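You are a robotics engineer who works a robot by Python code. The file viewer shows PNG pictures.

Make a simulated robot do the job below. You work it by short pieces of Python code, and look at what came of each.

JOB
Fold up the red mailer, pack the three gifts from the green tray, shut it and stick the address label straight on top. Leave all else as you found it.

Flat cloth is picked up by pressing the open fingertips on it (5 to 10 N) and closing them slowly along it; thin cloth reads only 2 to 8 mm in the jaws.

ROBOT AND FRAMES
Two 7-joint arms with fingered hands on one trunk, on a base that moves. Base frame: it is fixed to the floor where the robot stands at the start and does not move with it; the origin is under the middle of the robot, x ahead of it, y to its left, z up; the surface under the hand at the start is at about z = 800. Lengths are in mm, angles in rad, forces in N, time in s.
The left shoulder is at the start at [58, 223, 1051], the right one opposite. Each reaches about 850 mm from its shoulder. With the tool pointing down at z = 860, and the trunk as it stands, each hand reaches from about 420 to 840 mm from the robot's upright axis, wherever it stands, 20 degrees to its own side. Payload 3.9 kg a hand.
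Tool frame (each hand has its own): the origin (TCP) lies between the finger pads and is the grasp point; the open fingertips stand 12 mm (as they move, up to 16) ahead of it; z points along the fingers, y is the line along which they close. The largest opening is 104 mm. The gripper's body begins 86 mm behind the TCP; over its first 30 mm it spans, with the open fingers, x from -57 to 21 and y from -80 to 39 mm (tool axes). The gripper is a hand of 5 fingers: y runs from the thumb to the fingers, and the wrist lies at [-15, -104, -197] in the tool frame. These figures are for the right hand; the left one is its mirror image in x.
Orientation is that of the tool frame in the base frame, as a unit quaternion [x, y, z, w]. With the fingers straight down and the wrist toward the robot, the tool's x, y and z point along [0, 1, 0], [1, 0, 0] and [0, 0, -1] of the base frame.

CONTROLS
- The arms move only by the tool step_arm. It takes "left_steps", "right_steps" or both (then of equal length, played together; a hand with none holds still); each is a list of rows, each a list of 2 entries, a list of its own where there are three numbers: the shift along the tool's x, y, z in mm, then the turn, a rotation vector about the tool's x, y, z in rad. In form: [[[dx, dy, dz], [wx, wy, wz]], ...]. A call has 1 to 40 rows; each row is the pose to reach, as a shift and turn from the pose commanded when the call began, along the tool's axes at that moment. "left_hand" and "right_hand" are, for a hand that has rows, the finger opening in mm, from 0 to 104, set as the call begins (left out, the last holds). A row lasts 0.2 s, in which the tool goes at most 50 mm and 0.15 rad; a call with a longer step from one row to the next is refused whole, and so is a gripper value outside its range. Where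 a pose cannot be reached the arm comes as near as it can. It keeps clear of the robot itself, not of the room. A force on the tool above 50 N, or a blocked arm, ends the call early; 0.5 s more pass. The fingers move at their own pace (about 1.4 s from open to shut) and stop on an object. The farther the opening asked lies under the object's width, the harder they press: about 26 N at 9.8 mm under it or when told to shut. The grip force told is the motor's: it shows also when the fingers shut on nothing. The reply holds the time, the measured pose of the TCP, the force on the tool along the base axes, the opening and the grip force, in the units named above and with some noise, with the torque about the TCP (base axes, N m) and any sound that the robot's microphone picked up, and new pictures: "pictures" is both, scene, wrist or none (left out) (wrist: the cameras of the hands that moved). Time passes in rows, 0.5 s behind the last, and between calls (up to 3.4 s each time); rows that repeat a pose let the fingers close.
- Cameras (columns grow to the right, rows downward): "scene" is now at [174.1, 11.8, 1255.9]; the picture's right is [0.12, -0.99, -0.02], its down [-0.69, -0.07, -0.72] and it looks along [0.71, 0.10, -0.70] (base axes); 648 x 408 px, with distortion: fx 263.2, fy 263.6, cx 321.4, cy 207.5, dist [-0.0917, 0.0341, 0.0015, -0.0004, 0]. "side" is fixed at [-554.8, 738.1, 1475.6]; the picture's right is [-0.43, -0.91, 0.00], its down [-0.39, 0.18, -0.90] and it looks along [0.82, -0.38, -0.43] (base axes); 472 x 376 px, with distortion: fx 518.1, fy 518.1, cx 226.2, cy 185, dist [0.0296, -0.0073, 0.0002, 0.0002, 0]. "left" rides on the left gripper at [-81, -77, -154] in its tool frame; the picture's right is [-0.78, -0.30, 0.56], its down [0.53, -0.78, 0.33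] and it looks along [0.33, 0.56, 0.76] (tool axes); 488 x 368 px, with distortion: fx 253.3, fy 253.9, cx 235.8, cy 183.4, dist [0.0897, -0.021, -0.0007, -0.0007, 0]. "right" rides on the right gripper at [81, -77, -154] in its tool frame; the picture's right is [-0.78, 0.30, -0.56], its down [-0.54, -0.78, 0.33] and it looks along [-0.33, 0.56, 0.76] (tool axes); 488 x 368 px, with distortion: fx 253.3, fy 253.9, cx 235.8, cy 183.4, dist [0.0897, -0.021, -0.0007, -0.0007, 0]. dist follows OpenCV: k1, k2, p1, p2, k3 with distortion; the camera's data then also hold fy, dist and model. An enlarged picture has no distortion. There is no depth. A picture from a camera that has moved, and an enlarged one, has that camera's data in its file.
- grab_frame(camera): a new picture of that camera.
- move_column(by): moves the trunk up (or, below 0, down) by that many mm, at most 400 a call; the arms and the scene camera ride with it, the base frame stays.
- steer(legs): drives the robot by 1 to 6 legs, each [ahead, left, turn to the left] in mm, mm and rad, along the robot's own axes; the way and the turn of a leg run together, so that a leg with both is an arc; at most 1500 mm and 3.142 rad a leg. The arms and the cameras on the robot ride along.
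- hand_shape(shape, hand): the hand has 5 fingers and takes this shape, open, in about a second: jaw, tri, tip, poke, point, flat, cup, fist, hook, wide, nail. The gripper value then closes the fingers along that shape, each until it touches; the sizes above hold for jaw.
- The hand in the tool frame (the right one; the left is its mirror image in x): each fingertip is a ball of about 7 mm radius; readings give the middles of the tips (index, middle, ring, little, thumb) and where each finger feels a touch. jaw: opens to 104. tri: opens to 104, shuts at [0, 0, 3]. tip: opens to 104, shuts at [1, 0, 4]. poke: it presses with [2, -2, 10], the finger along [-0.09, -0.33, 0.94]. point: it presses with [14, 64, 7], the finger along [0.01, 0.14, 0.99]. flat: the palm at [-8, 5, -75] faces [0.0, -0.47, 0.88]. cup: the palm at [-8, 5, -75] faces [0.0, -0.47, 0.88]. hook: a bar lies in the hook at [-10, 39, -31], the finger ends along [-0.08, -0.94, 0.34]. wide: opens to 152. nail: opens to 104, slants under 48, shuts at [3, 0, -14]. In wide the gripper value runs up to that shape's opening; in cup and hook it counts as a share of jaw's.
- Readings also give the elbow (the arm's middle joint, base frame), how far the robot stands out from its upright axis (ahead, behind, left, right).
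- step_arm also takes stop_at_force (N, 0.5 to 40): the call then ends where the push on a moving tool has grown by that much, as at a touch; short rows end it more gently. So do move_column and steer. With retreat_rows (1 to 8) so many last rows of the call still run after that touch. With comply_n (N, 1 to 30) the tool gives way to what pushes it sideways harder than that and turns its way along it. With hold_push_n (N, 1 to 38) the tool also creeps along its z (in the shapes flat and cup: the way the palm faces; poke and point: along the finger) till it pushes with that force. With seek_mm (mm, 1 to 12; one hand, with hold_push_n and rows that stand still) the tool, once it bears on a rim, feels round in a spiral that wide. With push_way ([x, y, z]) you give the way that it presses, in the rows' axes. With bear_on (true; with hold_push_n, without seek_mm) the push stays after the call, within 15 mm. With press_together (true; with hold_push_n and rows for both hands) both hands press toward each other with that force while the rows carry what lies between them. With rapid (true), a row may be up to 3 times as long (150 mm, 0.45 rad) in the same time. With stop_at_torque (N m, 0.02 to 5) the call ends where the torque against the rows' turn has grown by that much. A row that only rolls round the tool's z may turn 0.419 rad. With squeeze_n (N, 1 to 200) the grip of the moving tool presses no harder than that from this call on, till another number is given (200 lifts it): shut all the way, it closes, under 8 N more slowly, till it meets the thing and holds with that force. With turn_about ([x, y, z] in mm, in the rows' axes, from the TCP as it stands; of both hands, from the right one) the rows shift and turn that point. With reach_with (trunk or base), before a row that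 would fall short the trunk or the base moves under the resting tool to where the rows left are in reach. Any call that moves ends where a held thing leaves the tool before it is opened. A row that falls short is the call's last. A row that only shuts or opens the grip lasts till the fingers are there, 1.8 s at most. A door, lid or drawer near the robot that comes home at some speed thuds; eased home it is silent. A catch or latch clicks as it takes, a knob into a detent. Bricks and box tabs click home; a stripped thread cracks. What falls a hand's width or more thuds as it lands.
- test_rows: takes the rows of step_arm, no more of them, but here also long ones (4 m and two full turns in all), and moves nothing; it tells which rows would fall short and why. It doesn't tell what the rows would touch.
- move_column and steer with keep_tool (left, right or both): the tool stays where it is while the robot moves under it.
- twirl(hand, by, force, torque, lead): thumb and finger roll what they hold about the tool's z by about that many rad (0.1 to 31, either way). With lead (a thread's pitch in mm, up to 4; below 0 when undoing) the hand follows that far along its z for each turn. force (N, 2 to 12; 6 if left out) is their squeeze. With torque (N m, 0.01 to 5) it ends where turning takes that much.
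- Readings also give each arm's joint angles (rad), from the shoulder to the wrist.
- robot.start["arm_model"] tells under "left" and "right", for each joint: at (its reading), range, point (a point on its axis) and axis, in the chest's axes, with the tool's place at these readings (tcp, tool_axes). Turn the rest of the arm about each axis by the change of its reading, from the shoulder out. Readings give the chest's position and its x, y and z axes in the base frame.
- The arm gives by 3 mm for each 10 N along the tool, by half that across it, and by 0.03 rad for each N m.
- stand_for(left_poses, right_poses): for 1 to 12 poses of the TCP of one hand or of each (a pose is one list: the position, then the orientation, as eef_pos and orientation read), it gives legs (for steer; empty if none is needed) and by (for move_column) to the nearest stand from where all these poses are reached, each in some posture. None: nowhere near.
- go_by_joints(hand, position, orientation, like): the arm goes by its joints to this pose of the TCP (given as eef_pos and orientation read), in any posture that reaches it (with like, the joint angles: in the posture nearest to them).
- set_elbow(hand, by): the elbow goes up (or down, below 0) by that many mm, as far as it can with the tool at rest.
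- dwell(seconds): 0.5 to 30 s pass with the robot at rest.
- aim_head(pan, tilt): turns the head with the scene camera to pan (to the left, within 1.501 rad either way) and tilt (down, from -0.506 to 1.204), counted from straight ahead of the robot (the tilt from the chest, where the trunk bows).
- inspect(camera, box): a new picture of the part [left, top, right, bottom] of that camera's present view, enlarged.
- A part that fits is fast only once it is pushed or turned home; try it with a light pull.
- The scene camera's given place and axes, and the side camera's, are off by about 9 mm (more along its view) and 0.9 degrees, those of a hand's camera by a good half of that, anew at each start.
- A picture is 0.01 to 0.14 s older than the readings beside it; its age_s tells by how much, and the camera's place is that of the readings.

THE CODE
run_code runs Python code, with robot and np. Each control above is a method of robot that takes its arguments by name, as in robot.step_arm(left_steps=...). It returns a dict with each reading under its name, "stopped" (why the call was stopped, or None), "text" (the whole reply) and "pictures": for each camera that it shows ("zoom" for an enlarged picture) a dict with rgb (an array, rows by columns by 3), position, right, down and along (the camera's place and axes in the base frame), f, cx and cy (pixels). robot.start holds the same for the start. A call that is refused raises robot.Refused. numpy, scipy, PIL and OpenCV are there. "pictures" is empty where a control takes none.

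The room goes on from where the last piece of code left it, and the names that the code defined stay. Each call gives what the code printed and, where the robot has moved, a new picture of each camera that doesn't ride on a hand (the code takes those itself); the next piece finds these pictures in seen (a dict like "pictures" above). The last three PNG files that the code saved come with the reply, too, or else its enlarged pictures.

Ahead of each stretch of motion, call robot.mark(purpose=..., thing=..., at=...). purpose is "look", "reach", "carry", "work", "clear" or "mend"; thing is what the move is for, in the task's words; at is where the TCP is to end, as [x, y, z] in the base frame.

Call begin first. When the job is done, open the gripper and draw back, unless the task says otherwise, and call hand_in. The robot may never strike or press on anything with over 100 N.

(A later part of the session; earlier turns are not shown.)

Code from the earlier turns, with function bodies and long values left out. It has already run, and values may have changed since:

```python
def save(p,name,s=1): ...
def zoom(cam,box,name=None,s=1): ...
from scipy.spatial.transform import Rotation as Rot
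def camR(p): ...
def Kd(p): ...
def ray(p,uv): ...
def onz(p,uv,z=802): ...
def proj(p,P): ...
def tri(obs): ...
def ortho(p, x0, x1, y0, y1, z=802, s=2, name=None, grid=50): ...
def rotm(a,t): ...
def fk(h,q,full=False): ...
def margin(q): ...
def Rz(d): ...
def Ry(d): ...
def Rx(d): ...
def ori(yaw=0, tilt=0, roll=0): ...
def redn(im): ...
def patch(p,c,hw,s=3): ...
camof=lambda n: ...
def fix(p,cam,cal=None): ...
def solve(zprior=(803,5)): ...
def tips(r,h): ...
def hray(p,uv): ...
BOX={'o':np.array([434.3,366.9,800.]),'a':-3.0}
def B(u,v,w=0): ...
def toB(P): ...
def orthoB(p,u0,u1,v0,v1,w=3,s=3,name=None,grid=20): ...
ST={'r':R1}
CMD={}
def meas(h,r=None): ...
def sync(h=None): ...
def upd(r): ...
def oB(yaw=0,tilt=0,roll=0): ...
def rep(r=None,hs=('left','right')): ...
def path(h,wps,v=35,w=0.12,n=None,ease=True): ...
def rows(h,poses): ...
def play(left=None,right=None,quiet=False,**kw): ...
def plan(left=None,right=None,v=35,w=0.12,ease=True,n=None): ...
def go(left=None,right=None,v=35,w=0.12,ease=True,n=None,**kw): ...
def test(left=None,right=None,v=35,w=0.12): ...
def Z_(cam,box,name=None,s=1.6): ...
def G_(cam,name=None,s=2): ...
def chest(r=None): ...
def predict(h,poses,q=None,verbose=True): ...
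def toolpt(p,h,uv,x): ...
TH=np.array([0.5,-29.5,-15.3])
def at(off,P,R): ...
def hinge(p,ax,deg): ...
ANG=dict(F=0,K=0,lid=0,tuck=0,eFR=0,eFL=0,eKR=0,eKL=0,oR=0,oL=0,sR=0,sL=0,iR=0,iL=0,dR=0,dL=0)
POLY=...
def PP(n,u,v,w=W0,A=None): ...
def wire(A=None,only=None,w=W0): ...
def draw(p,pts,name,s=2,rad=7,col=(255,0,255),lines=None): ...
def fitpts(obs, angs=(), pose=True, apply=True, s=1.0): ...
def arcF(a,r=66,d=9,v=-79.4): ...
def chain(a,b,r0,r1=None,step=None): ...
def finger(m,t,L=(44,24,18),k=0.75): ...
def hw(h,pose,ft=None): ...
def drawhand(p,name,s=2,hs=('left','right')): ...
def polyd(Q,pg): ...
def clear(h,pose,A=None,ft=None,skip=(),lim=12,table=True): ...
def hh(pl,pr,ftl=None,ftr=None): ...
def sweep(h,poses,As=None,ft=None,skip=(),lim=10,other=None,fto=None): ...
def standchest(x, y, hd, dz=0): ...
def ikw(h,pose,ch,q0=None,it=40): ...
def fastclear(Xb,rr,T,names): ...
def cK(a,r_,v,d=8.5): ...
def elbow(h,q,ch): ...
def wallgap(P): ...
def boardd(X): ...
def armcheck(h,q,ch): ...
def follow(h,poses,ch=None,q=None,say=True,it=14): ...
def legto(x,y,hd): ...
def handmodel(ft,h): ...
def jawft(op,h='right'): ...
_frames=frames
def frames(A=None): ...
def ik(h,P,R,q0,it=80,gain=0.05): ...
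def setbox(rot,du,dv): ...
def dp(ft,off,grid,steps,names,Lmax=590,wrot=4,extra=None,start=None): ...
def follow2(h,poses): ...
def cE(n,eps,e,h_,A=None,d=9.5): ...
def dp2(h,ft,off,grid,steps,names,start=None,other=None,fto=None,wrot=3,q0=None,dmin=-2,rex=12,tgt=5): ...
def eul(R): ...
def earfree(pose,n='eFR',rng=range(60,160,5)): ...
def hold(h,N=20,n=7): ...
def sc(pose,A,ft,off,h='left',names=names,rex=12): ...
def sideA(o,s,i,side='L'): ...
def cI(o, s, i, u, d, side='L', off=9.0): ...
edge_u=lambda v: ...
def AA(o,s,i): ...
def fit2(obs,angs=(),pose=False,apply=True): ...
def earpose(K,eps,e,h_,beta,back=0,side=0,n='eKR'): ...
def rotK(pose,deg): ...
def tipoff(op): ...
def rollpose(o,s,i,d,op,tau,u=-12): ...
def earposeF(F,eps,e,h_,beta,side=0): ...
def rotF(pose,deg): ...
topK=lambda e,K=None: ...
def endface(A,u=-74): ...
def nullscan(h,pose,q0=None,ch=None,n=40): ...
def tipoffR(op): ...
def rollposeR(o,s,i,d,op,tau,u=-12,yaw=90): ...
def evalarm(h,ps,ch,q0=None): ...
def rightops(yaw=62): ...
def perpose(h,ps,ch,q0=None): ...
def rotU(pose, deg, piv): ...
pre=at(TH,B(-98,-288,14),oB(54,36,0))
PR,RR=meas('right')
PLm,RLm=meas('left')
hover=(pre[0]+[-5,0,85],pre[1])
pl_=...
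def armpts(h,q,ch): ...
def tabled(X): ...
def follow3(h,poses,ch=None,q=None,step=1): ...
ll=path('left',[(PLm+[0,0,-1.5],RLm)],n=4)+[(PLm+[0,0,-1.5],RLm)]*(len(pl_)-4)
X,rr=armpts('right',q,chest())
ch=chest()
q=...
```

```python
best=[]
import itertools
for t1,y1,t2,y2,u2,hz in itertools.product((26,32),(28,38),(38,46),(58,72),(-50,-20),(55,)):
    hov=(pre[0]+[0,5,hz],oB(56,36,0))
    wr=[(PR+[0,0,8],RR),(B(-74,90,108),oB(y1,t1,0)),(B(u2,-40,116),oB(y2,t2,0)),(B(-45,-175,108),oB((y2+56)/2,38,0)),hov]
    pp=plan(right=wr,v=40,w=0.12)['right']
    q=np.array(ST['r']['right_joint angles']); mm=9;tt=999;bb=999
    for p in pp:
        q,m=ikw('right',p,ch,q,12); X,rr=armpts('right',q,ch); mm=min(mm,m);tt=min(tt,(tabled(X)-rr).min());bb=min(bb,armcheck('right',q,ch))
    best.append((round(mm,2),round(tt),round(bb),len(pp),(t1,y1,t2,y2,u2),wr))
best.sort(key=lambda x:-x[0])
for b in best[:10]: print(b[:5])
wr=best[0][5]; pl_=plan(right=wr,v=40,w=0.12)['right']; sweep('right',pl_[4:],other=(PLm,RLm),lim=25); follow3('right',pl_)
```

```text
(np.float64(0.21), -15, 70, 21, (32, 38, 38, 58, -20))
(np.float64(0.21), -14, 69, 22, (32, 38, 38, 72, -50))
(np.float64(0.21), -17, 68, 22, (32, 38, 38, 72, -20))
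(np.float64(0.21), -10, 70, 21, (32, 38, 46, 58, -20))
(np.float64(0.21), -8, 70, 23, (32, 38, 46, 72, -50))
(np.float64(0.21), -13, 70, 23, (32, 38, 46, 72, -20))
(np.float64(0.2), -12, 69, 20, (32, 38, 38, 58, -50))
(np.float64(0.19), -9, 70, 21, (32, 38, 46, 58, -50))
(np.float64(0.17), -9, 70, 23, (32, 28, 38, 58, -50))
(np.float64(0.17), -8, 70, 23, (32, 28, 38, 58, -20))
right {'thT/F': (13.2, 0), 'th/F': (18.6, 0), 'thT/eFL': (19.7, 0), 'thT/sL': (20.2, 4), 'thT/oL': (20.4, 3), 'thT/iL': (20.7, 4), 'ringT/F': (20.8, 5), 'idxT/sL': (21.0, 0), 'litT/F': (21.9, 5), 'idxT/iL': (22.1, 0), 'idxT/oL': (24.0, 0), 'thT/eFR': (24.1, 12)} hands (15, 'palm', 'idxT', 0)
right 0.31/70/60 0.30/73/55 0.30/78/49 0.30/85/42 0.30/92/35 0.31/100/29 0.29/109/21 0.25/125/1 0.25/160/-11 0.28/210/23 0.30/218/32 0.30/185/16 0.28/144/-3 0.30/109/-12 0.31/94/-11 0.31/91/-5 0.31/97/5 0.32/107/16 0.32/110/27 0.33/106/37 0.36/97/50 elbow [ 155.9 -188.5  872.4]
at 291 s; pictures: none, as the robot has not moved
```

```python
for i in(0,6,10,15,20):
    print('row',i,toB(pl_[i][0]))
    for o in nullscan('right',pl_[i])[::3]:
        X,rr=armpts('right',np.array(o[4]),ch)
        if o[1]>0.05: print('  ',o,round((tabled(X)-rr).min()))
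```

```text
row 0 [-78.5 101.9  84.3]
   (-14, np.float64(0.17), [-447.0, -43.0, 15.0], 289, [0.15, -0.23, -0.61, 2.2, -0.17, -1.33, -0.01]) 112
   (-11, np.float64(0.31), [-413.0, -106.0, 14.0], 218, [0.29, -0.06, -0.72, 2.2, -0.12, -1.37, 0.24]) 54
   (-8, np.float64(0.31), [-375.0, -162.0, 29.0], 152, [0.45, 0.1, -0.86, 2.2, -0.06, -1.39, 0.48]) -3
   (-5, np.float64(0.31), [-337.0, -209.0, 59.0], 101, [0.62, 0.23, -1.02, 2.2, -0.01, -1.4, 0.72]) -13
   (-2, np.float64(0.31), [-301.0, -244.0, 100.0], 77, [0.81, 0.32, -1.19, 2.2, 0.05, -1.39, 0.94]) 27
   (2, np.float64(0.31), [-259.0, -271.0, 167.0], 69, [1.09, 0.39, -1.45, 2.2, 0.11, -1.37, 1.23]) 96
   (5, np.float64(0.31), [-234.0, -277.0, 222.0], 79, [1.29, 0.39, -1.64, 2.2, 0.16, -1.34, 1.44]) 148
   (8, np.float64(0.31), [-214.0, -271.0, 280.0], 102, [1.5, 0.36, -1.84, 2.2, 0.19, -1.31, 1.65]) 171
   (11, np.float64(0.31), [-201.0, -251.0, 339.0], 139, [1.7, 0.29, -2.02, 2.2, 0.22, -1.26, 1.87]) 173
   (14, np.float64(0.31), [-196.0, -219.0, 395.0], 191, [1.88, 0.18, -2.19, 2.2, 0.24, -1.21, 2.1]) 171
   (17, np.float64(0.23), [-201.0, -175.0, 446.0], 255, [2.05, 0.05, -2.34, 2.2, 0.25, -1.15, 2.34]) 172
   (20, np.float64(0.1), [-214.0, -121.0, 486.0], 324, [2.2, -0.11, -2.46, 2.2, 0.24, -1.1, 2.59]) 174
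row 6 [-77.3  98.5 102.4]
   (-11, np.float64(0.13), [-450.0, -28.0, 19.0], 304, [0.14, -0.27, -0.74, 2.2, -0.55, -1.39, 0.58]) 123
   (-8, np.float64(0.29), [-408.0, -85.0, 17.0], 235, [0.3, -0.11, -0.84, 2.2, -0.47, -1.51, 0.79]) 59
   (-5, np.float64(0.32), [-364.0, -137.0, 32.0], 172, [0.47, 0.02, -0.97, 2.2, -0.38, -1.6, 1.0]) 3
   (-2, np.float64(0.32), [-321.0, -179.0, 61.0], 127, [0.66, 0.13, -1.11, 2.2, -0.26, -1.68, 1.22]) -10
   (2, np.float64(0.28), [-271.0, -217.0, 117.0], 103, [0.91, 0.22, -1.32, 2.2, -0.1, -1.73, 1.51]) 44
   (5, np.float64(0.27), [-239.0, -233.0, 168.0], 101, [1.11, 0.26, -1.48, 2.2, 0.02, -1.74, 1.72]) 95
   (8, np.float64(0.29), [-214.0, -238.0, 223.0], 113, [1.31, 0.26, -1.65, 2.2, 0.14, -1.72, 1.93]) 150
   (11, np.float64(0.32), [-196.0, -231.0, 283.0], 137, [1.51, 0.23, -1.82, 2.2, 0.26, -1.68, 2.14]) 190
   (14, np.float64(0.32), [-187.0, -212.0, 343.0], 174, [1.71, 0.16, -1.98, 2.2, 0.37, -1.61, 2.35]) 191
   (17, np.float64(0.32), [-188.0, -180.0, 402.0], 227, [1.9, 0.06, -2.13, 2.2, 0.47, -1.52, 2.56]) 191
   (20, np.float64(0.23), [-200.0, -136.0, 455.0], 292, [2.08, -0.07, -2.26, 2.2, 0.55, -1.4, 2.77]) 191
row 10 [-72.2  86.6 108.9]
   (-3, np.float64(0.15), [-423.0, -40.0, 21.0], 283, [0.23, -0.25, -0.8, 2.16, -0.69, -1.57, 1.02]) 96
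   (1, np.float64(0.26), [-365.0, -108.0, 31.0], 199, [0.46, -0.06, -0.95, 2.16, -0.52, -1.75, 1.28]) 14
   (4, np.float64(0.17), [-323.0, -150.0, 56.0], 153, [0.63, 0.05, -1.07, 2.16, -0.38, -1.84, 1.48]) -12
   (7, np.float64(0.1), [-284.0, -183.0, 91.0], 129, [0.81, 0.13, -1.21, 2.16, -0.22, -1.9, 1.69]) 19
   (10, np.float64(0.08), [-251.0, -205.0, 135.0], 119, [0.99, 0.18, -1.36, 2.16, -0.06, -1.93, 1.9]) 62
   (13, np.float64(0.08), [-224.0, -218.0, 184.0], 120, [1.18, 0.2, -1.51, 2.16, 0.11, -1.93, 2.12]) 113
   (16, np.float64(0.12), [-203.0, -221.0, 238.0], 133, [1.37, 0.2, -1.66, 2.16, 0.27, -1.89, 2.32]) 167
   (19, np.float64(0.19), [-189.0, -213.0, 296.0], 157, [1.56, 0.17, -1.82, 2.16, 0.41, -1.82, 2.52]) 200
   (22, np.float64(0.28), [-183.0, -194.0, 356.0], 194, [1.75, 0.11, -1.97, 2.16, 0.55, -1.72, 2.72]) 199
   (25, np.float64(0.1), [-188.0, -163.0, 414.0], 247, [1.94, 0.01, -2.11, 2.16, 0.67, -1.59, 2.9]) 201
row 15 [-24.1 -92.6 115. ]
   (-18, np.float64(0.17), [-394.0, -65.0, 24.0], 205, [0.32, -0.24, 0.11, 2.2, 0.25, -1.46, 0.2]) 54
   (-15, np.float64(0.31), [-407.0, -133.0, 15.0], 191, [0.31, -0.01, -0.03, 2.2, 0.32, -1.39, 0.43]) 31
   (-12, np.float64(0.31), [-414.0, -202.0, 23.0], 136, [0.33, 0.21, -0.16, 2.2, 0.37, -1.31, 0.66]) 9
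   (-9, np.float64(0.31), [-415.0, -267.0, 47.0], 94, [0.38, 0.42, -0.31, 2.2, 0.4, -1.23, 0.88]) -4
   (-6, np.float64(0.31), [-412.0, -320.0, 84.0], 77, [0.47, 0.61, -0.48, 2.2, 0.41, -1.14, 1.1]) 13
   (-3, np.float64(0.31), [-404.0, -361.0, 126.0], 77, [0.6, 0.77, -0.67, 2.2, 0.4, -1.06, 1.31]) 54
   (1, np.float64(0.31), [-391.0, -394.0, 182.0], 84, [0.83, 0.91, -0.97, 2.2, 0.37, -0.98, 1.56]) 109
   (4, np.float64(0.31), [-381.0, -407.0, 219.0], 91, [1.03, 0.97, -1.21, 2.2, 0.33, -0.93, 1.72]) 147
   (7, np.float64(0.31), [-371.0, -414.0, 255.0], 100, [1.24, 1.0, -1.45, 2.2, 0.29, -0.89, 1.87]) 182
   (10, np.float64(0.31), [-361.0, -415.0, 289.0], 110, [1.45, 1.0, -1.69, 2.2, 0.24, -0.86, 2.02]) 183
   (13, np.float64(0.31), [-350.0, -413.0, 323.0], 121, [1.65, 0.97, -1.93, 2.21, 0.19, -0.83, 2.19]) 182
   (16, np.float64(0.31), [-337.0, -404.0, 359.0], 135, [1.84, 0.91, -2.16, 2.21, 0.12, -0.81, 2.37]) 182
   (19, np.float64(0.2), [-323.0, -388.0, 398.0], 152, [2.0, 0.83, -2.37, 2.21, 0.04, -0.8, 2.58]) 180
row 20 [ -59.4 -199.5   64.2]
   (-26, np.float64(0.16), [-398.0, -70.0, 22.0], 99, [0.32, -0.24, 0.52, 2.15, 0.46, -1.53, -0.15]) 45
   (-23, np.float64(0.35), [-434.0, -125.0, 8.0], 99, [0.22, -0.05, 0.37, 2.15, 0.55, -1.42, 0.06]) 39
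   (-20, np.float64(0.36), [-466.0, -186.0, 9.0], 99, [0.16, 0.16, 0.23, 2.15, 0.61, -1.29, 0.26]) 39
   (-17, np.float64(0.36), [-490.0, -249.0, 27.0], 99, [0.12, 0.38, 0.11, 2.15, 0.65, -1.15, 0.46]) 45
   (-14, np.float64(0.36), [-504.0, -308.0, 58.0], 99, [0.11, 0.6, -0.03, 2.15, 0.65, -1.0, 0.68]) 48
   (-11, np.float64(0.36), [-508.0, -357.0, 100.0], 95, [0.14, 0.8, -0.17, 2.15, 0.62, -0.87, 0.89]) 59
   (-8, np.float64(0.36), [-504.0, -393.0, 143.0], 93, [0.21, 0.97, -0.34, 2.15, 0.56, -0.76, 1.11]) 84
   (-5, np.float64(0.36), [-496.0, -416.0, 183.0], 92, [0.33, 1.11, -0.54, 2.15, 0.48, -0.68, 1.32]) 117
   (-2, np.float64(0.36), [-487.0, -429.0, 214.0], 93, [0.5, 1.2, -0.77, 2.15, 0.39, -0.63, 1.5]) 135
   (2, np.float64(0.36), [-475.0, -438.0, 246.0], 93, [0.77, 1.26, -1.09, 2.15, 0.29, -0.59, 1.7]) 136
   (5, np.float64(0.36), [-467.0, -442.0, 265.0], 94, [0.98, 1.29, -1.33, 2.15, 0.21, -0.58, 1.82]) 137
   (8, np.float64(0.36), [-459.0, -444.0, 282.0], 94, [1.2, 1.29, -1.58, 2.15, 0.14, -0.56, 1.94]) 136
   (11, np.float64(0.36), [-450.0, -445.0, 299.0], 95, [1.42, 1.29, -1.83, 2.15, 0.07, -0.56, 2.06]) 136
   (14, np.float64(0.36), [-440.0, -444.0, 318.0], 96, [1.63, 1.26, -2.07, 2.15, -0.01, -0.56, 2.2]) 137
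   (17, np.float64(0.26), [-428.0, -442.0, 339.0], 98, [1.82, 1.22, -2.31, 2.15, -0.11, -0.56, 2.36]) 134
at 291 s; pictures: none, as the robot has not moved
```

```python
robot.mark(purpose='clear',thing='left side wall of the red mailer',at=B(-79,98,100).tolist())
r=go(left=[(PLm+[0,0,-1.5],RLm)],right=[(PR+[0,0,6],RR),(B(-79,96,100),oB(23,26,0))],v=14,w=0.08)
r=upd(robot.set_elbow(hand='right',by=100)); rep()
hov=(pre[0]+[0,5,60],oB(56,36,0))
wr=[(B(-68,55,112),oB(42,36,0)),(B(-45,-50,116),oB(62,42,0)),(B(-45,-175,110),oB(60,38,0)),hov]
pl_=plan(right=wr,v=40,w=0.12)['right']; print(len(pl_)); sweep('right',pl_,other=meas('left'),lim=20); follow3('right',pl_)
print(robot.test_rows(right_steps=rows('right',pl_))['text'])
pr=G_('right'); draw(pr,[],'b.png',2)
```

```text
left tcpB [ -8.4 119.6  17.2] F [-0.9 -0.3  0.6] w 7.4 g 18.2 elbB [-158.2  480.4  213.7] marg 0.68
right tcpB [-79.7  95.9 101.2] F [0.2 0.2 0.8] w 31.3 g 0.0 elbB [-169.4 -138.9  320.6] marg -0.01
  > left_touch: [[-6.3, 7.7, 3.2], [9.9, 5.2, 3.1], [27.0, 2.4, -0.4], [40.5, 2.0, -13.6], [0.5, -2.4, 2.1]]
  > left joints allow a turn about the tool's z of: [3.316, -0.349]
  > right joints allow a turn about the tool's z of: [0.175, -4.887]
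left tcpB [ -8.3 119.5  16.9] F [-0.3  0.4  0.4] w 8.5 g 18.4 elbB [-156.2  480.4  212.2] marg 0.67
right tcpB [-79.7  95.9 100.8] F [ 0.7  0.1 -0.1] w 31.3 g 0.1 elbB [-183.1  -99.3  427.3] marg -0.00
  > left_touch: [[-6.0, 7.6, 2.5], [9.9, 5.0, 3.2], [26.9, 2.5, 0.1], -, [-0.3, -3.8, 1.9]]
13
right {'ringT/F': (13.9, 0), 'thT/F': (14.0, 0), 'thT/oL': (17.1, 0), 'thT/sL': (17.3, 0), 'thT/eFL': (17.5, 0), 'thT/iL': (18.1, 0), 'ring/F': (18.5, 0), 'midT/F': (18.7, 0), 'th/F': (19.7, 0)} hands (26, 'palm', 'idxT', 0)
right 0.11/240/211 0.11/209/207 0.15/173/201 0.23/133/192 0.19/102/184 0.16/86/178 0.19/105/174 0.23/126/173 0.26/132/176 0.30/122/177 0.31/113/177 0.31/107/166 0.32/99/141 elbow [ 267.3 -264.4 1122.8]
every row is in reach
right fingertips at the last pose, as now bent (base frame): [[522.0, 133.0, 877.0], [526.0, 119.0, 869.0], [531.0, 104.0, 864.0], [534.0, 85.0, 867.0], [479.0, 122.0, 863.0]]
at 298 s; pictures: scene, side, b.png
```

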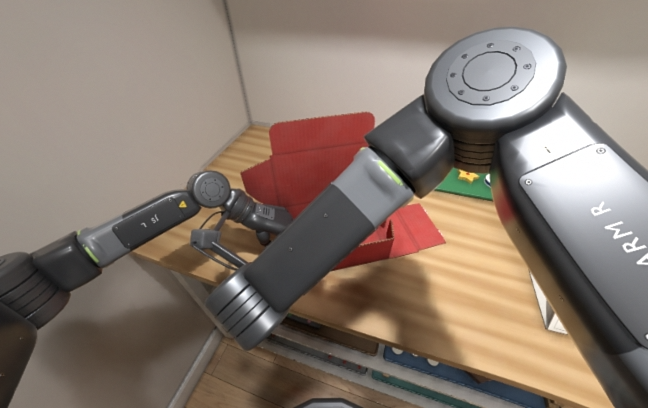

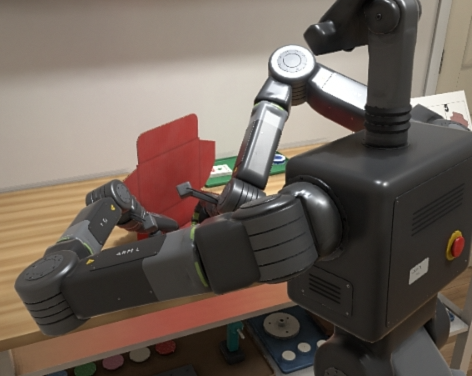

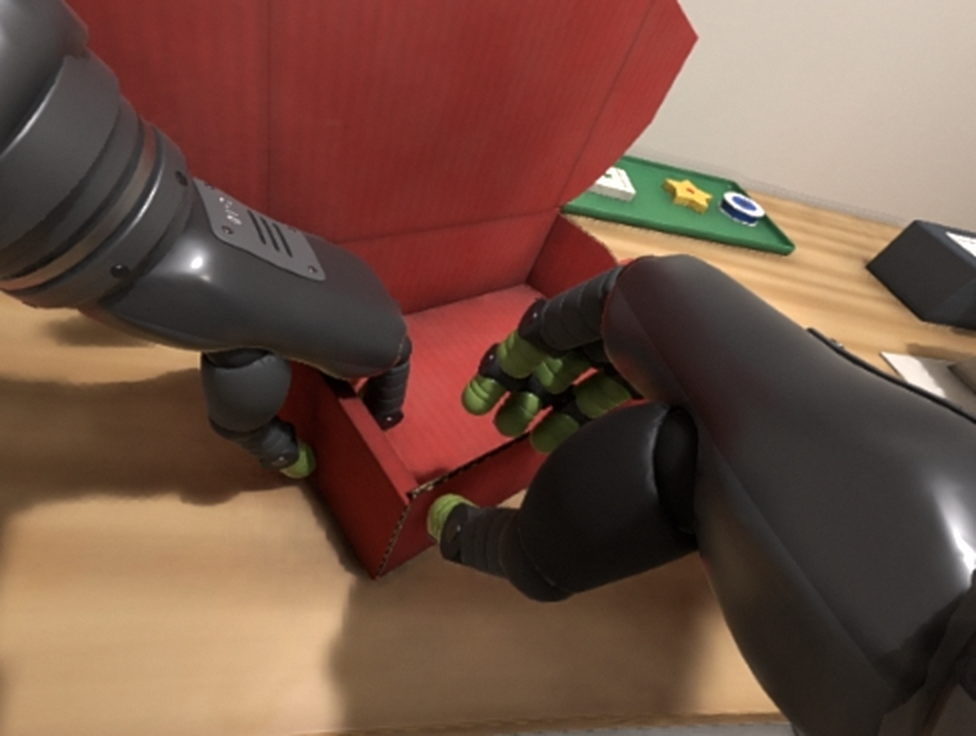

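```python
import types
def gl(code):
    s=set(code.co_names)
    for c in code.co_consts:
        if isinstance(c,types.CodeType): s|=gl(c)
    return s
USED={}
for k,f in list(globals().items()):
    if isinstance(f,types.FunctionType) and f.__globals__ is globals():
        for n_ in gl(f.__code__):
            if n_ in globals() and not callable(globals()[n_]) and not isinstance(globals()[n_],types.ModuleType): USED.setdefault(n_,[]).append(k)
print({k:v[:3] for k,v in USED.items()})
```

```text
{'robot': ['zoom', 'play', 'test'], 'T': ['ray', 'proj', 'ortho'], 'line': ['ortho', 'draw'], 'AM': ['fk'], 'PT': ['fk'], 'AX': ['fk'], 'LIM': ['ik', 'margin', 'predict'], 'r_': ['ik', 'solve', 'path'], 'R0': ['ori', 'eul'], 'ST': ['hw', 'meas', 'upd'], 'CAL': ['fix', 'solve'], 'P0': ['solve'], 'CAMS': ['solve'], 'OB': ['solve'], 'V': ['solve'], 'TIPOBS': ['solve'], 'keys': ['solve'], 'x': ['solve', 'fitpts'], 'BOX': ['B', 'toB', 'orthoB'], 'CMD': ['sync', 'path', 'rows'], 'HZ': ['arcF', 'frames', 'polyd'], 'ANG': ['frames', 'fitpts', '_frames'], 'W0': ['wire'], 'POLY': ['wire', 'clear', 'fastclear'], 'MCP': ['_hm'], 'roll': ['polyd'], 'BL_': ['boardd'], 'TL_': ['boardd'], '_cache': ['_hm2'], 'FT_jaw': ['jawft'], 'A0': ['setbox'], 'O0': ['setbox'], 'piv': ['setbox'], 'sh': ['dp'], 'FTn': ['earfree'], 'TH': ['rightops']}
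at 298 s; pictures: none, as the robot has not moved
```

```python
R0=np.array([[0.,1,0],[1,0,0],[0,0,-1]])
def ori(yaw=0,tilt=0,roll=0): return Rz(yaw)@Rx(roll)@Ry(-tilt)@np.array([[0.,1,0],[1,0,0],[0,0,-1]])
def eul(R):
    M=Rz(-BOX['a'])@R@np.array([[0.,1,0],[1,0,0],[0,0,-1]]).T
    a=Rot.from_matrix(M).as_euler('ZXY',degrees=True); return np.round([a[0],-a[2],a[1]],0)
for h in('left','right'): print(h,eul(meas(h)[1]),toB(meas(h)[0]),toB(CMD[h][0]),ST['r'][h+'_joint angles']); print(toB(tips(ST['r'],h)))
qR0=np.array([0.93, 0.374, -1.33, 2.208, 0.047, -1.365, 1.094])
old=dict(BOX)
for o,a in [((466,328),26),((450,380),26),((442,412),24),((435,435),24),((430,455),23)]:
    BOX['o']=np.array([*o,800.]);BOX['a']=a
    print(o,a,'right',evalarm('right',rightops(),chest(),qR0),B(-78,124)); follow3('right',rightops(),q=ikw('right',rightops()[0],chest(),qR0,80)[0])
BOX.update(old)
```

```text
left [-96.   5.  -2.] [ -8.3 119.5  16.9] [-10.2 121.2  13.5] [1.173, 0.731, -1.251, 1.616, -1.398, 1.049, 2.335]
[[-14.7 109.1  14.8]
 [  0.7 108.7  14.6]
 [ 18.3 108.8  16.9]
 [ 33.  109.9  28. ]
 [ -8.7 127.1  14. ]]
right [-45.  14.  22.] [-79.7  95.9 100.8] [-79.  96. 100.] [2.0, -0.19, -2.044, 1.99, 1.096, -1.705, 3.005]
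[[-59.8  83.7 105.2]
 [-70.9  71.5  98.3]
 [-81.6  60.4  96.3]
 [-96.1  47.5 101.9]
 [-93.3 114.2  92.6]]
(466, 328) 26 right (0.32, -47, 1) [341.5 405.3 800. ]
right 0.52/-37/65 0.53/-47/63 0.50/-27/123 0.47/9/168 0.45/47/197 0.47/77/204 0.54/79/167 0.44/98/171 0.43/-3/139 0.32/3/99 0.57/41/116 0.46/66/146 0.38/103/183 0.38/96/166 elbow [ 391.4  -85.5 1153. ]
(450, 380) 26 right (0.38, -21, 0) [325.5 457.3 800. ]
right 0.54/-21/65 0.53/-8/63 0.49/11/123 0.44/45/168 0.42/80/197 0.45/106/204 0.54/89/167 0.43/106/171 0.59/24/139 0.49/28/99 0.56/65/116 0.44/87/146 0.38/115/183 0.38/108/166 elbow [ 398.9  -50.5 1155.8]
(442, 412) 24 right (0.38, 6, 0) [320.3 493.6 800. ]
right 0.66/6/65 0.61/10/63 0.56/30/123 0.50/63/168 0.47/95/197 0.49/107/204 0.59/86/167 0.46/110/171 0.66/35/139 0.65/33/99 0.62/67/116 0.49/87/146 0.38/124/183 0.38/117/166 elbow [ 401.1  -32.1 1158.3]
(435, 435) 24 right (0.38, 22, 0) [313.3 516.6 800. ]
right 0.69/22/65 0.61/23/63 0.54/43/123 0.48/75/168 0.45/106/197 0.48/111/204 0.58/92/167 0.45/122/171 0.64/49/139 0.64/45/99 0.61/71/116 0.47/94/146 0.38/135/183 0.38/126/166 elbow [ 402.5  -13.7 1158.9]
(430, 455) 23 right (0.38, 35, 1) [309.7 538.7 800. ]
right 0.66/37/65 0.66/35/63 0.57/54/123 0.49/85/168 0.45/109/197 0.48/113/204 0.59/96/167 0.45/131/171 0.65/56/139 0.65/52/99 0.62/72/116 0.48/98/146 0.37/144/183 0.38/135/166 elbow [ 402.8    0.4 1160. ]
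at 298 s; pictures: none, as the robot has not moved
```

```python
old=dict(BOX)
BOX['o']=np.array([430,455,800.]);BOX['a']=23.; NEW=dict(BOX)
pre=at(TH,B(-98,-288,14),oB(54,36,0)); hov=(pre[0]+[0,5,65],pre[1])
BOX.update(old)
print(toB(hov[0]),eul(hov[1]))
wr=[(B(-72,62,118),oB(-20,20,14)),(B(-50,-30,124),oB(18,30,4)),(B(-50,-120,116),oB(42,35,0)),hov]
pl_=plan(right=wr,v=40,w=0.13)['right']; print(len(pl_)); sweep('right',pl_,other=meas('left'),lim=20); q=follow3('right',pl_); print(q)
print(robot.test_rows(right_steps=rows('right',pl_))['text'])
```

```text
[ -67.3 -122.8   84. ] [51. 36.  0.]
16
right {'thT/eFR': (8.2, 15), 'thT/F': (10.8, 15), 'th/eFR': (12.6, 15), 'th/F': (14.5, 15), 'ringT/F': (17.2, 0), 'midT/eFR': (17.9, 15), 'idxT/F': (18.1, 15), 'thT/sL': (18.8, 0), 'ringT/eFR': (18.9, 15), 'thT/oL': (19.0, 0), 'thT/eFL': (19.1, 0), 'thT/iL': (19.5, 0)} hands (27, 'palm', 'idxT', 0)
right 0.15/257/215 0.18/247/216 0.22/236/216 0.27/224/216 0.28/214/212 0.23/202/206 0.19/187/200 0.16/147/195 0.16/122/192 0.17/120/189 0.21/130/184 0.27/134/179 0.35/114/173 0.42/94/167 0.48/75/154 0.54/59/130 elbow [ 272.3 -254.7 1067.6]
[ 1.2  1.2 -1.5  2.  -0.4  0.3  1.6]
every row is in reach
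right fingertips at the last pose, as now bent (base frame): [[459.0, 210.0, 896.0], [475.0, 206.0, 896.0], [491.0, 201.0, 900.0], [504.0, 193.0, 911.0], [456.0, 171.0, 869.0]]
at 298 s; pictures: scene, side
```

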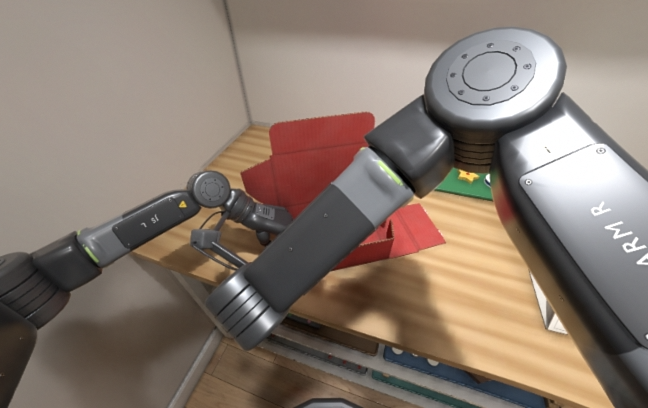

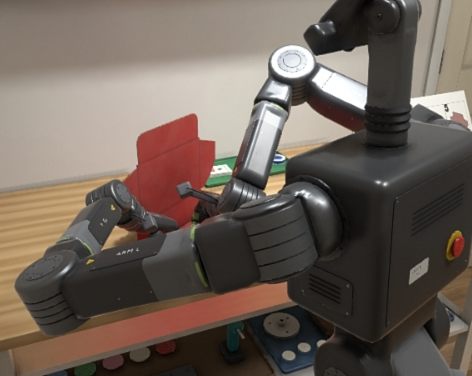

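```python
PLc=(toB(CMD['left'][0]),Rz(-BOX['a'])@CMD['left'][1])
old=dict(BOX)
def leftat(f,d1,d2,up):
    BOX['o']=old['o']+(NEW['o']-old['o'])*f; BOX['a']=old['a']+(NEW['a']-old['a'])*f
    p0=(B(*PLc[0])+[0,0,up],Rz(BOX['a'])@PLc[1]); p=rotU(rotU(p0,d1,B(0,120,14)),d2,B(0,124,0)); BOX.update(old); return p
wl=[leftat(0.08,3,0,1),leftat(0.5,8,1,1.5),leftat(1,8,5,1)]
pp=plan(left=wl,right=wr,v=30,w=0.11); print(len(pp['left']))
follow3('left',pp['left'],step=3)
# clearance of right hand against the moving box
m_={}
for i,(a_,b_) in enumerate(zip(pp['left'],pp['right'])):
    f=np.clip(np.linalg.norm(a_[0][:2]-CMD['left'][0][:2])/np.linalg.norm(wl[-1][0][:2]-CMD['left'][0][:2]),0,1)
    BOX['o']=old['o']+(NEW['o']-old['o'])*f+[0,0,12*f]; BOX['a']=old['a']+(NEW['a']-old['a'])*f
    c=clear('right',b_,lim=20); BOX.update(old)
    if c: m_[i]=min(c.items(),key=lambda kv:kv[1])
print(m_, min(hh(a_,b_)[0] for a_,b_ in zip(pp['left'],pp['right'])))
print(robot.test_rows(left_steps=rows('left',pp['left']),right_steps=rows('right',pp['right']))['text'])
```

```text
19
left 0.70/122/147 0.80/116/141 0.91/109/136 0.92/104/129 0.87/100/126 0.82/98/122 0.78/96/119 elbow [  42.1  723.4 1005.7]
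{0: ('thT/F', np.float64(14.72737721497634)), 1: ('thT/F', np.float64(17.706294445362253)), 9: ('thT/F', np.float64(19.405441354609934)), 10: ('thT/F', np.float64(18.138481764946256)), 11: ('thT/F', np.float64(17.220669653213665))} 31
every row is in reach
left fingertips at the last pose, as now bent (base frame): [[373.0, 551.0, 818.0], [388.0, 556.0, 817.0], [404.0, 564.0, 820.0], [416.0, 573.0, 831.0], [372.0, 570.0, 813.0]]
right fingertips at the last pose, as now bent (base frame): [[459.0, 210.0, 896.0], [475.0, 206.0, 896.0], [491.0, 201.0, 900.0], [504.0, 193.0, 911.0], [456.0, 171.0, 869.0]]
at 298 s; pictures: scene, side
```

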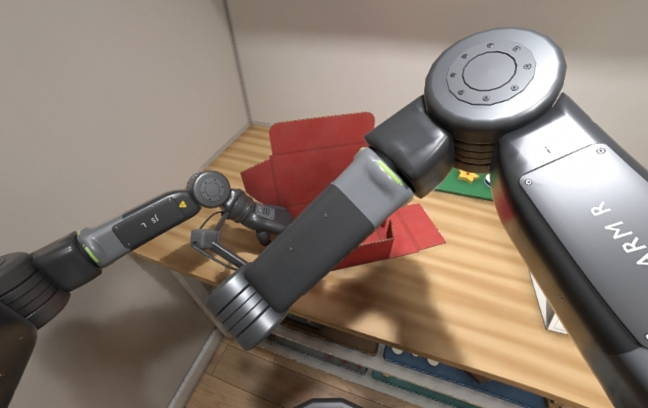

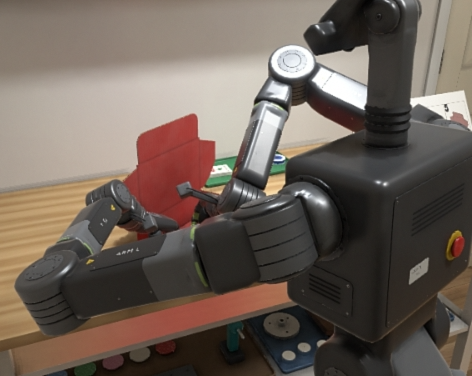

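```python
robot.mark(purpose='carry',thing='red mailer',at=pp['left'][-1][0].tolist())
r=play(left=pp['left'],right=pp['right'])
if not r['stopped']:
    BOX.update(NEW)
    r=upd(robot.hand_shape(shape='nail',hand='right')); rep()
ps=G_('scene'); draw(ps,[],'a.png',2,lines=wire(ANG))
pr=G_('right'); draw(pr,[],'b.png',2,lines=wire(ANG))
pl=G_('left'); draw(pl,[],'c.png',2,lines=wire(ANG))
print(ST['r']['right_joint angles'],armcheck('right',np.array(ST['r']['right_joint angles']),chest()))
```

```text
left tcpB [ 22.6 250.3  18.3] F [-0.3 -0.2 -0.3] w 7.6 g 18.2 elbB [-207.1  539.3  209.1] marg 0.78
right tcpB [ -66.  -123.9   86.2] F [-0.9 -0.   0. ] w 31.3 g 0.1 elbB [-429.  -442.   279.5] marg 0.54
  > left_touch: [[-8.0, 8.2, 2.5], [9.2, 5.4, 2.1], [25.8, 1.7, -0.1], [39.9, 2.2, -13.4], [-1.7, -2.6, 3.1]]
  > left joints allow a turn about the tool's z of: [5.061, -0.873]
  > right joints allow a turn about the tool's z of: [2.793, -4.887]
left tcpB [ -7.3 120.3  18.3] F [ 0.1  0.4 -0.1] w 7.6 g 18.1 elbB [-252.8  396.2  209.1] marg 0.78
right tcpB [ -74.9 -258.3   86.3] F [ 0.6 -0.2 -1.6] w 91.5 g 0.1 elbB [-419.6 -595.9  279.5] marg 0.54
  > left_touch: [[-7.4, 8.2, 3.0], [9.6, 5.6, 1.5], [26.1, 2.0, -0.9], [39.4, 1.7, -13.0], [-1.2, -3.0, 3.1]]
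[1.274, 1.222, -1.595, 1.97, -0.358, 0.26, 1.576] 60.132993115680364
at 305 s; pictures: scene, side, a.png, b.png, c.png
```

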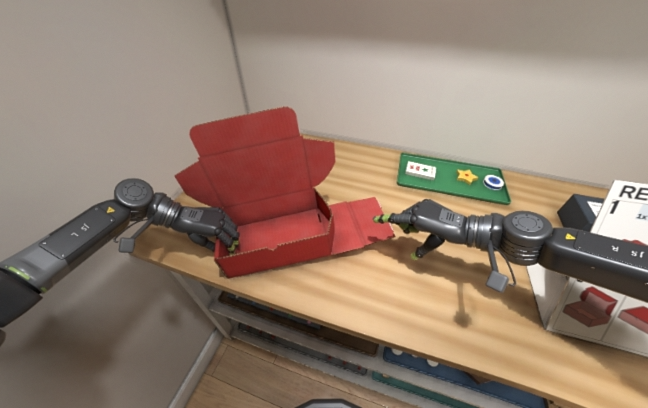

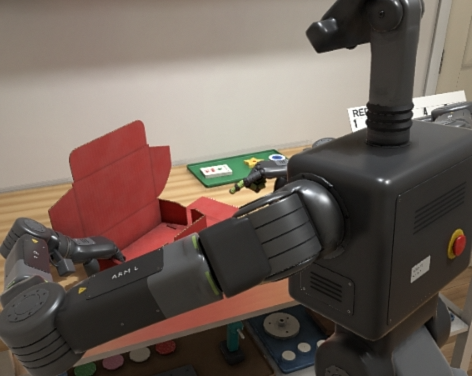

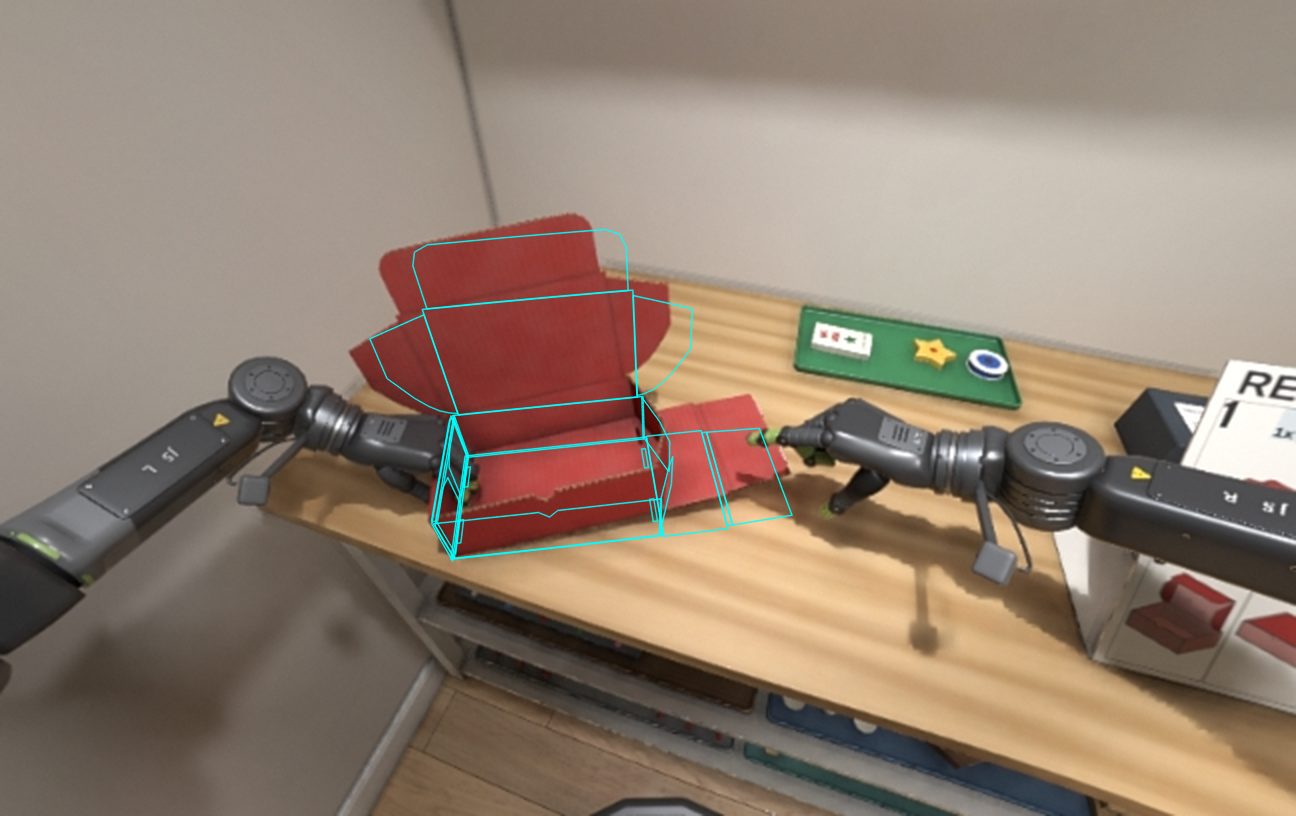

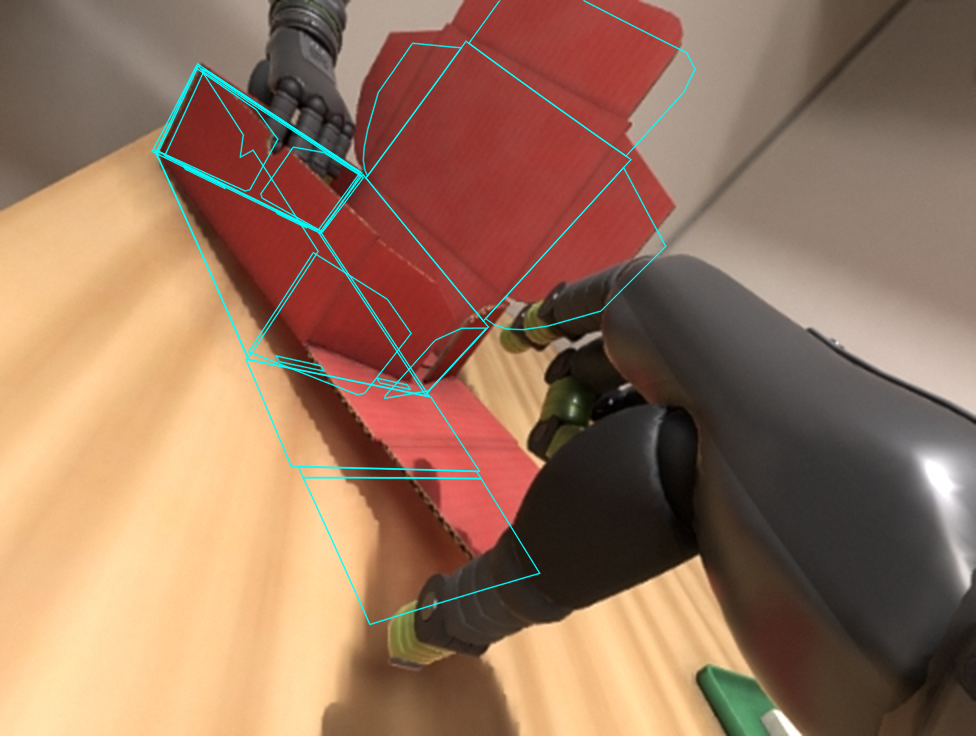

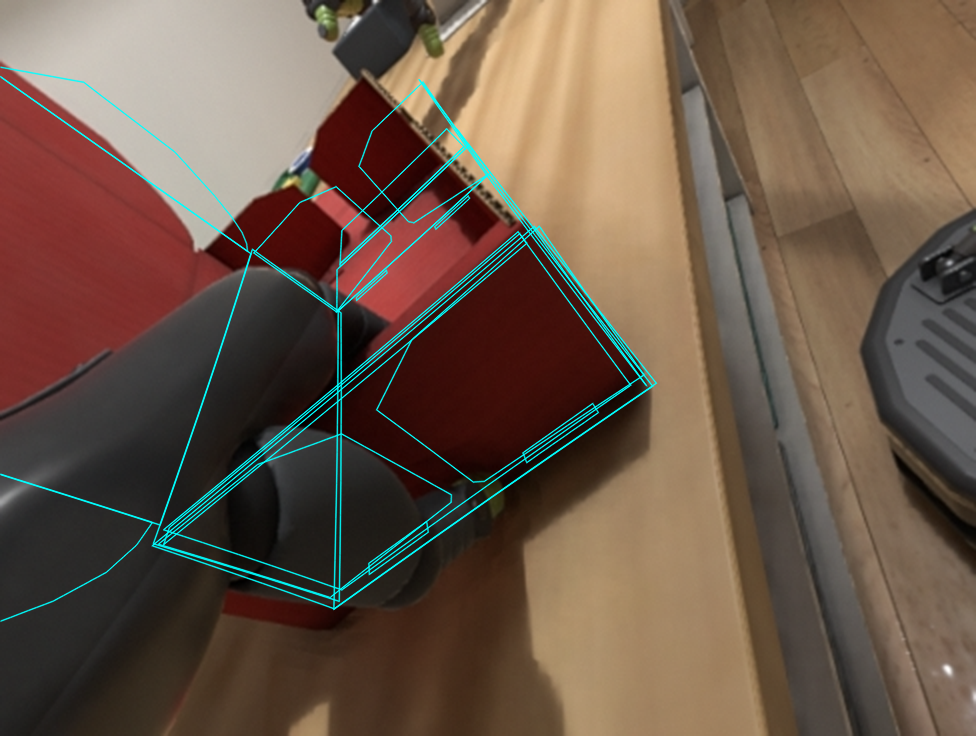

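```python
z1=Z_('scene',[165,90,425,290],'a.png',2.2); print(z1['rgb'].shape); print(POLY)
```

```text
(411, 648, 3)
{'base': [(-76.5, -121), (-76.5, 121), (76.5, 121), (76.5, -121)], 'F': [(-76.5, -118), (-151.7, -118), (-151.7, -10), (-141, 0), (-151.7, 10), (-151.7, 118), (-76.5, 118)], 'K': [(76.5, -118), (151.5, -118), (151.5, 118), (76.5, 118)], 'lid': [(151.5, -110.7), (301, -110.7), (301, 110.7), (151.5, 110.7)], 'tuck': [(301, -105.7), (350, -105.7), (364, -100), (370, -86), (370, 86), (364, 100), (350, 105.7), (301, 105.7)], 'eKL': [(80, 118), (80, 187), (83, 190), (134.5, 190), (146.5, 165), (149.5, 118)], 'eFL': [(-80, 118), (-80, 187), (-83, 190), (-134.5, 190), (-146.5, 165), (-149.5, 118)], 'oL': [(-78, 121), (-78, 196.5), (78, 196.5), (78, 121)], 'sL': [(-74, 196.5), (-74, 203), (74, 203), (74, 196.5)], 'iL': [(-74, 203), (-71, 276), (71, 276), (74, 203)], 'dL': [(154, 110.7), (156, 120), (161, 131), (170, 142), (185, 155), (217, 176), (272, 176), (294.5, 110.7)], 'eKR': [(80, -118), (80, -187), (83, -190), (134.5, -190), (146.5, -165), (149.5, -118)], 'eFR': [(-80, -118), (-80, -187), (-83, -190), (-134.5, -190), (-146.5, -165), (-149.5, -118)], 'oR': [(-78, -121), (-78, -196.5), (78, -196.5), (78, -121)], 'sR': [(-74, -196.5), (-74, -203), (74, -203), (74, -196.5)], 'iR': [(-74, -203), (-71, -276), (71, -276), (74, -203)], 'dR': [(154, -110.7), (156, -120), (161, -131), (170, -142), (185, -155), (217, -176), (272, -176), (294.5, -110.7)]}
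at 307 s; pictures: a.png
```

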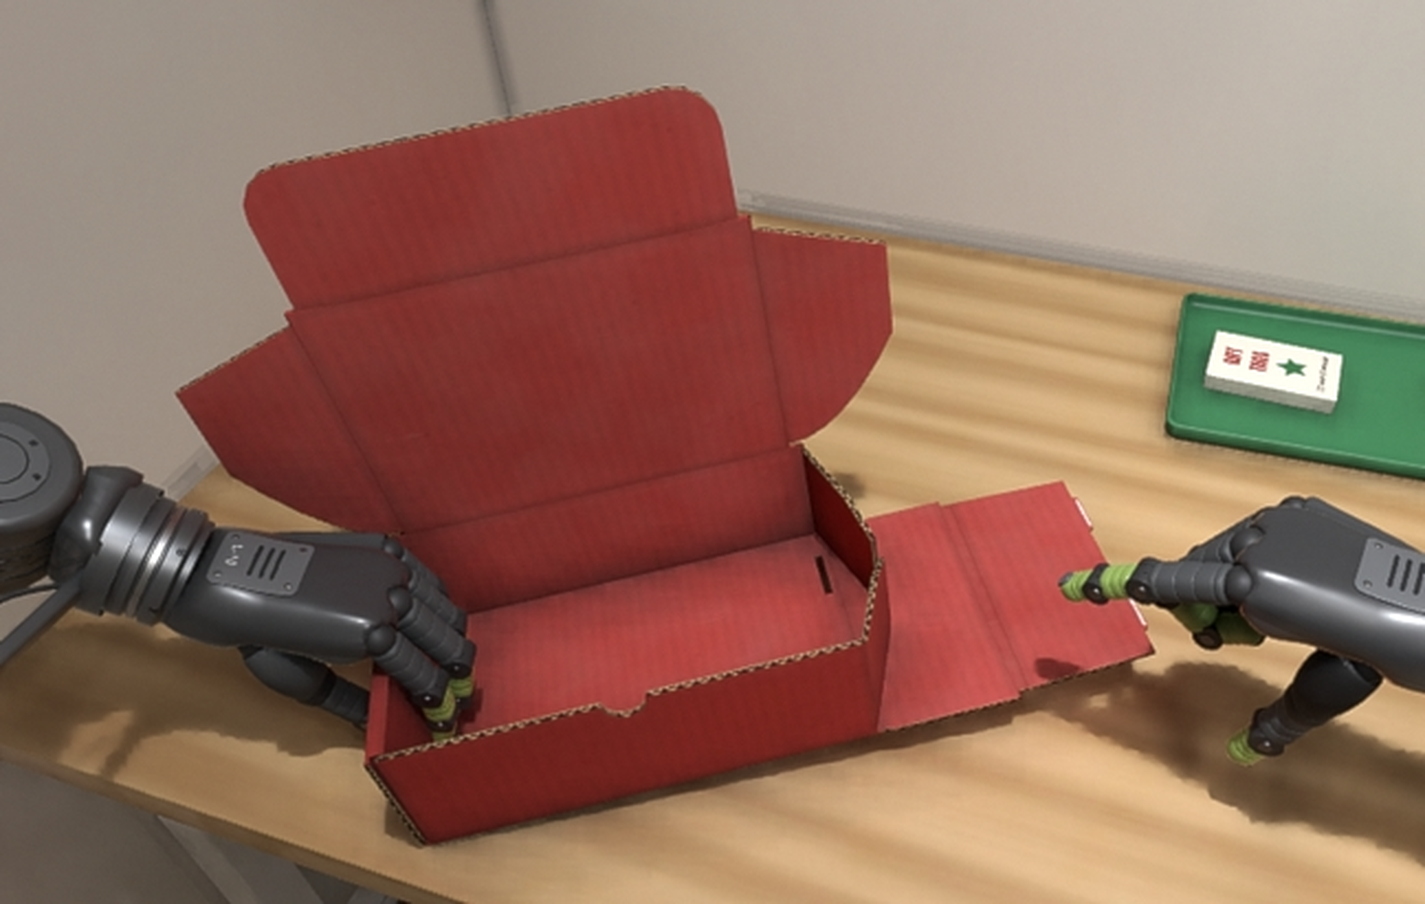

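```python
def frames(A=None):
    T=_frames(A); A={**ANG,**(A or {})}
    if A.get('pitch',0) or A.get('tip',0) or A.get('lift',0):
        E=np.eye(4); Q=Rot.from_rotvec([-np.radians(A.get('tip',0)),0,0]).as_matrix()@Rot.from_rotvec([0,np.radians(A.get('pitch',0)),0]).as_matrix(); pv=np.array([0,123.,0])
        E[:3,:3]=Q; E[:3,3]=pv-Q@pv+[0,0,A.get('lift',0)]
        T={k:E@v for k,v in T.items()}
    return T
ANG.update(tip=5,pitch=0.01,lift=0)
obs=[(z1,(1154,652),2.2,'iR',(-71,-276)),(z1,(1062,482),2.2,'iR',(71,-276)),(z1,(1019,692),2.2,'oR',(-78,-196.5)),(z1,(937,503),2.2,'oR',(78,-196.5)),
     (z1,(879,731),2.2,'oR',(-78,-121)),(z1,(177,392),2.2,'dL',(272,176)),(z1,(886,245),2.2,'dR',(272,-176)),(z1,(286,312),2.2,'lid',(301,110.7)),(z1,(750,217),2.2,'lid',(301,-110.7)),
     (z1,(803,447),2.2,'K',(151.5,-118)),(z1,(866,640),2.2,'F',(-151.7,-118,1.8)),(z1,(372,762),2.2,'F',(-151.7,118,1.8)),(z1,(425,843),2.2,'F',(-76.5,118,0.3))]
fit2(obs,('tip','pitch','K','F','oR','lid'),pose=True)
draw(z1,[],'a.png',2.2,lines=wire(ANG)); draw(pr,[],'b.png',2,lines=wire(ANG))
print([toB(PP('iR',u,v,0.3)) for u,v in[(-71,-276),(71,-276),(-74,-203)]], toB(tips(ST['r'],'right')))
```

```text
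box [442.4 460.8 800. ] 28.34 {'tip': 4.8, 'pitch': 1.9, 'K': 91.1, 'F': 88.3, 'oR': 0.5, 'lid': -0.5} res [1.1 0.2 1.8 0.4 1.2 0.1 1.  0.8 0.5 0.4 1.8 0.9 1.9]
[array([ -70.9, -274.3,   37.4]), array([  71. , -274.7,   32.7]), array([ -73.9, -201.6,   30.7])] [[ -79.3 -213.5  118.8]
 [-123.  -276.4  119.7]
 [-118.  -294.3  124. ]
 [-111.4 -302.3  127.2]
 [-141.5 -283.7   51.7]]
at 307 s; pictures: a.png, b.png
```

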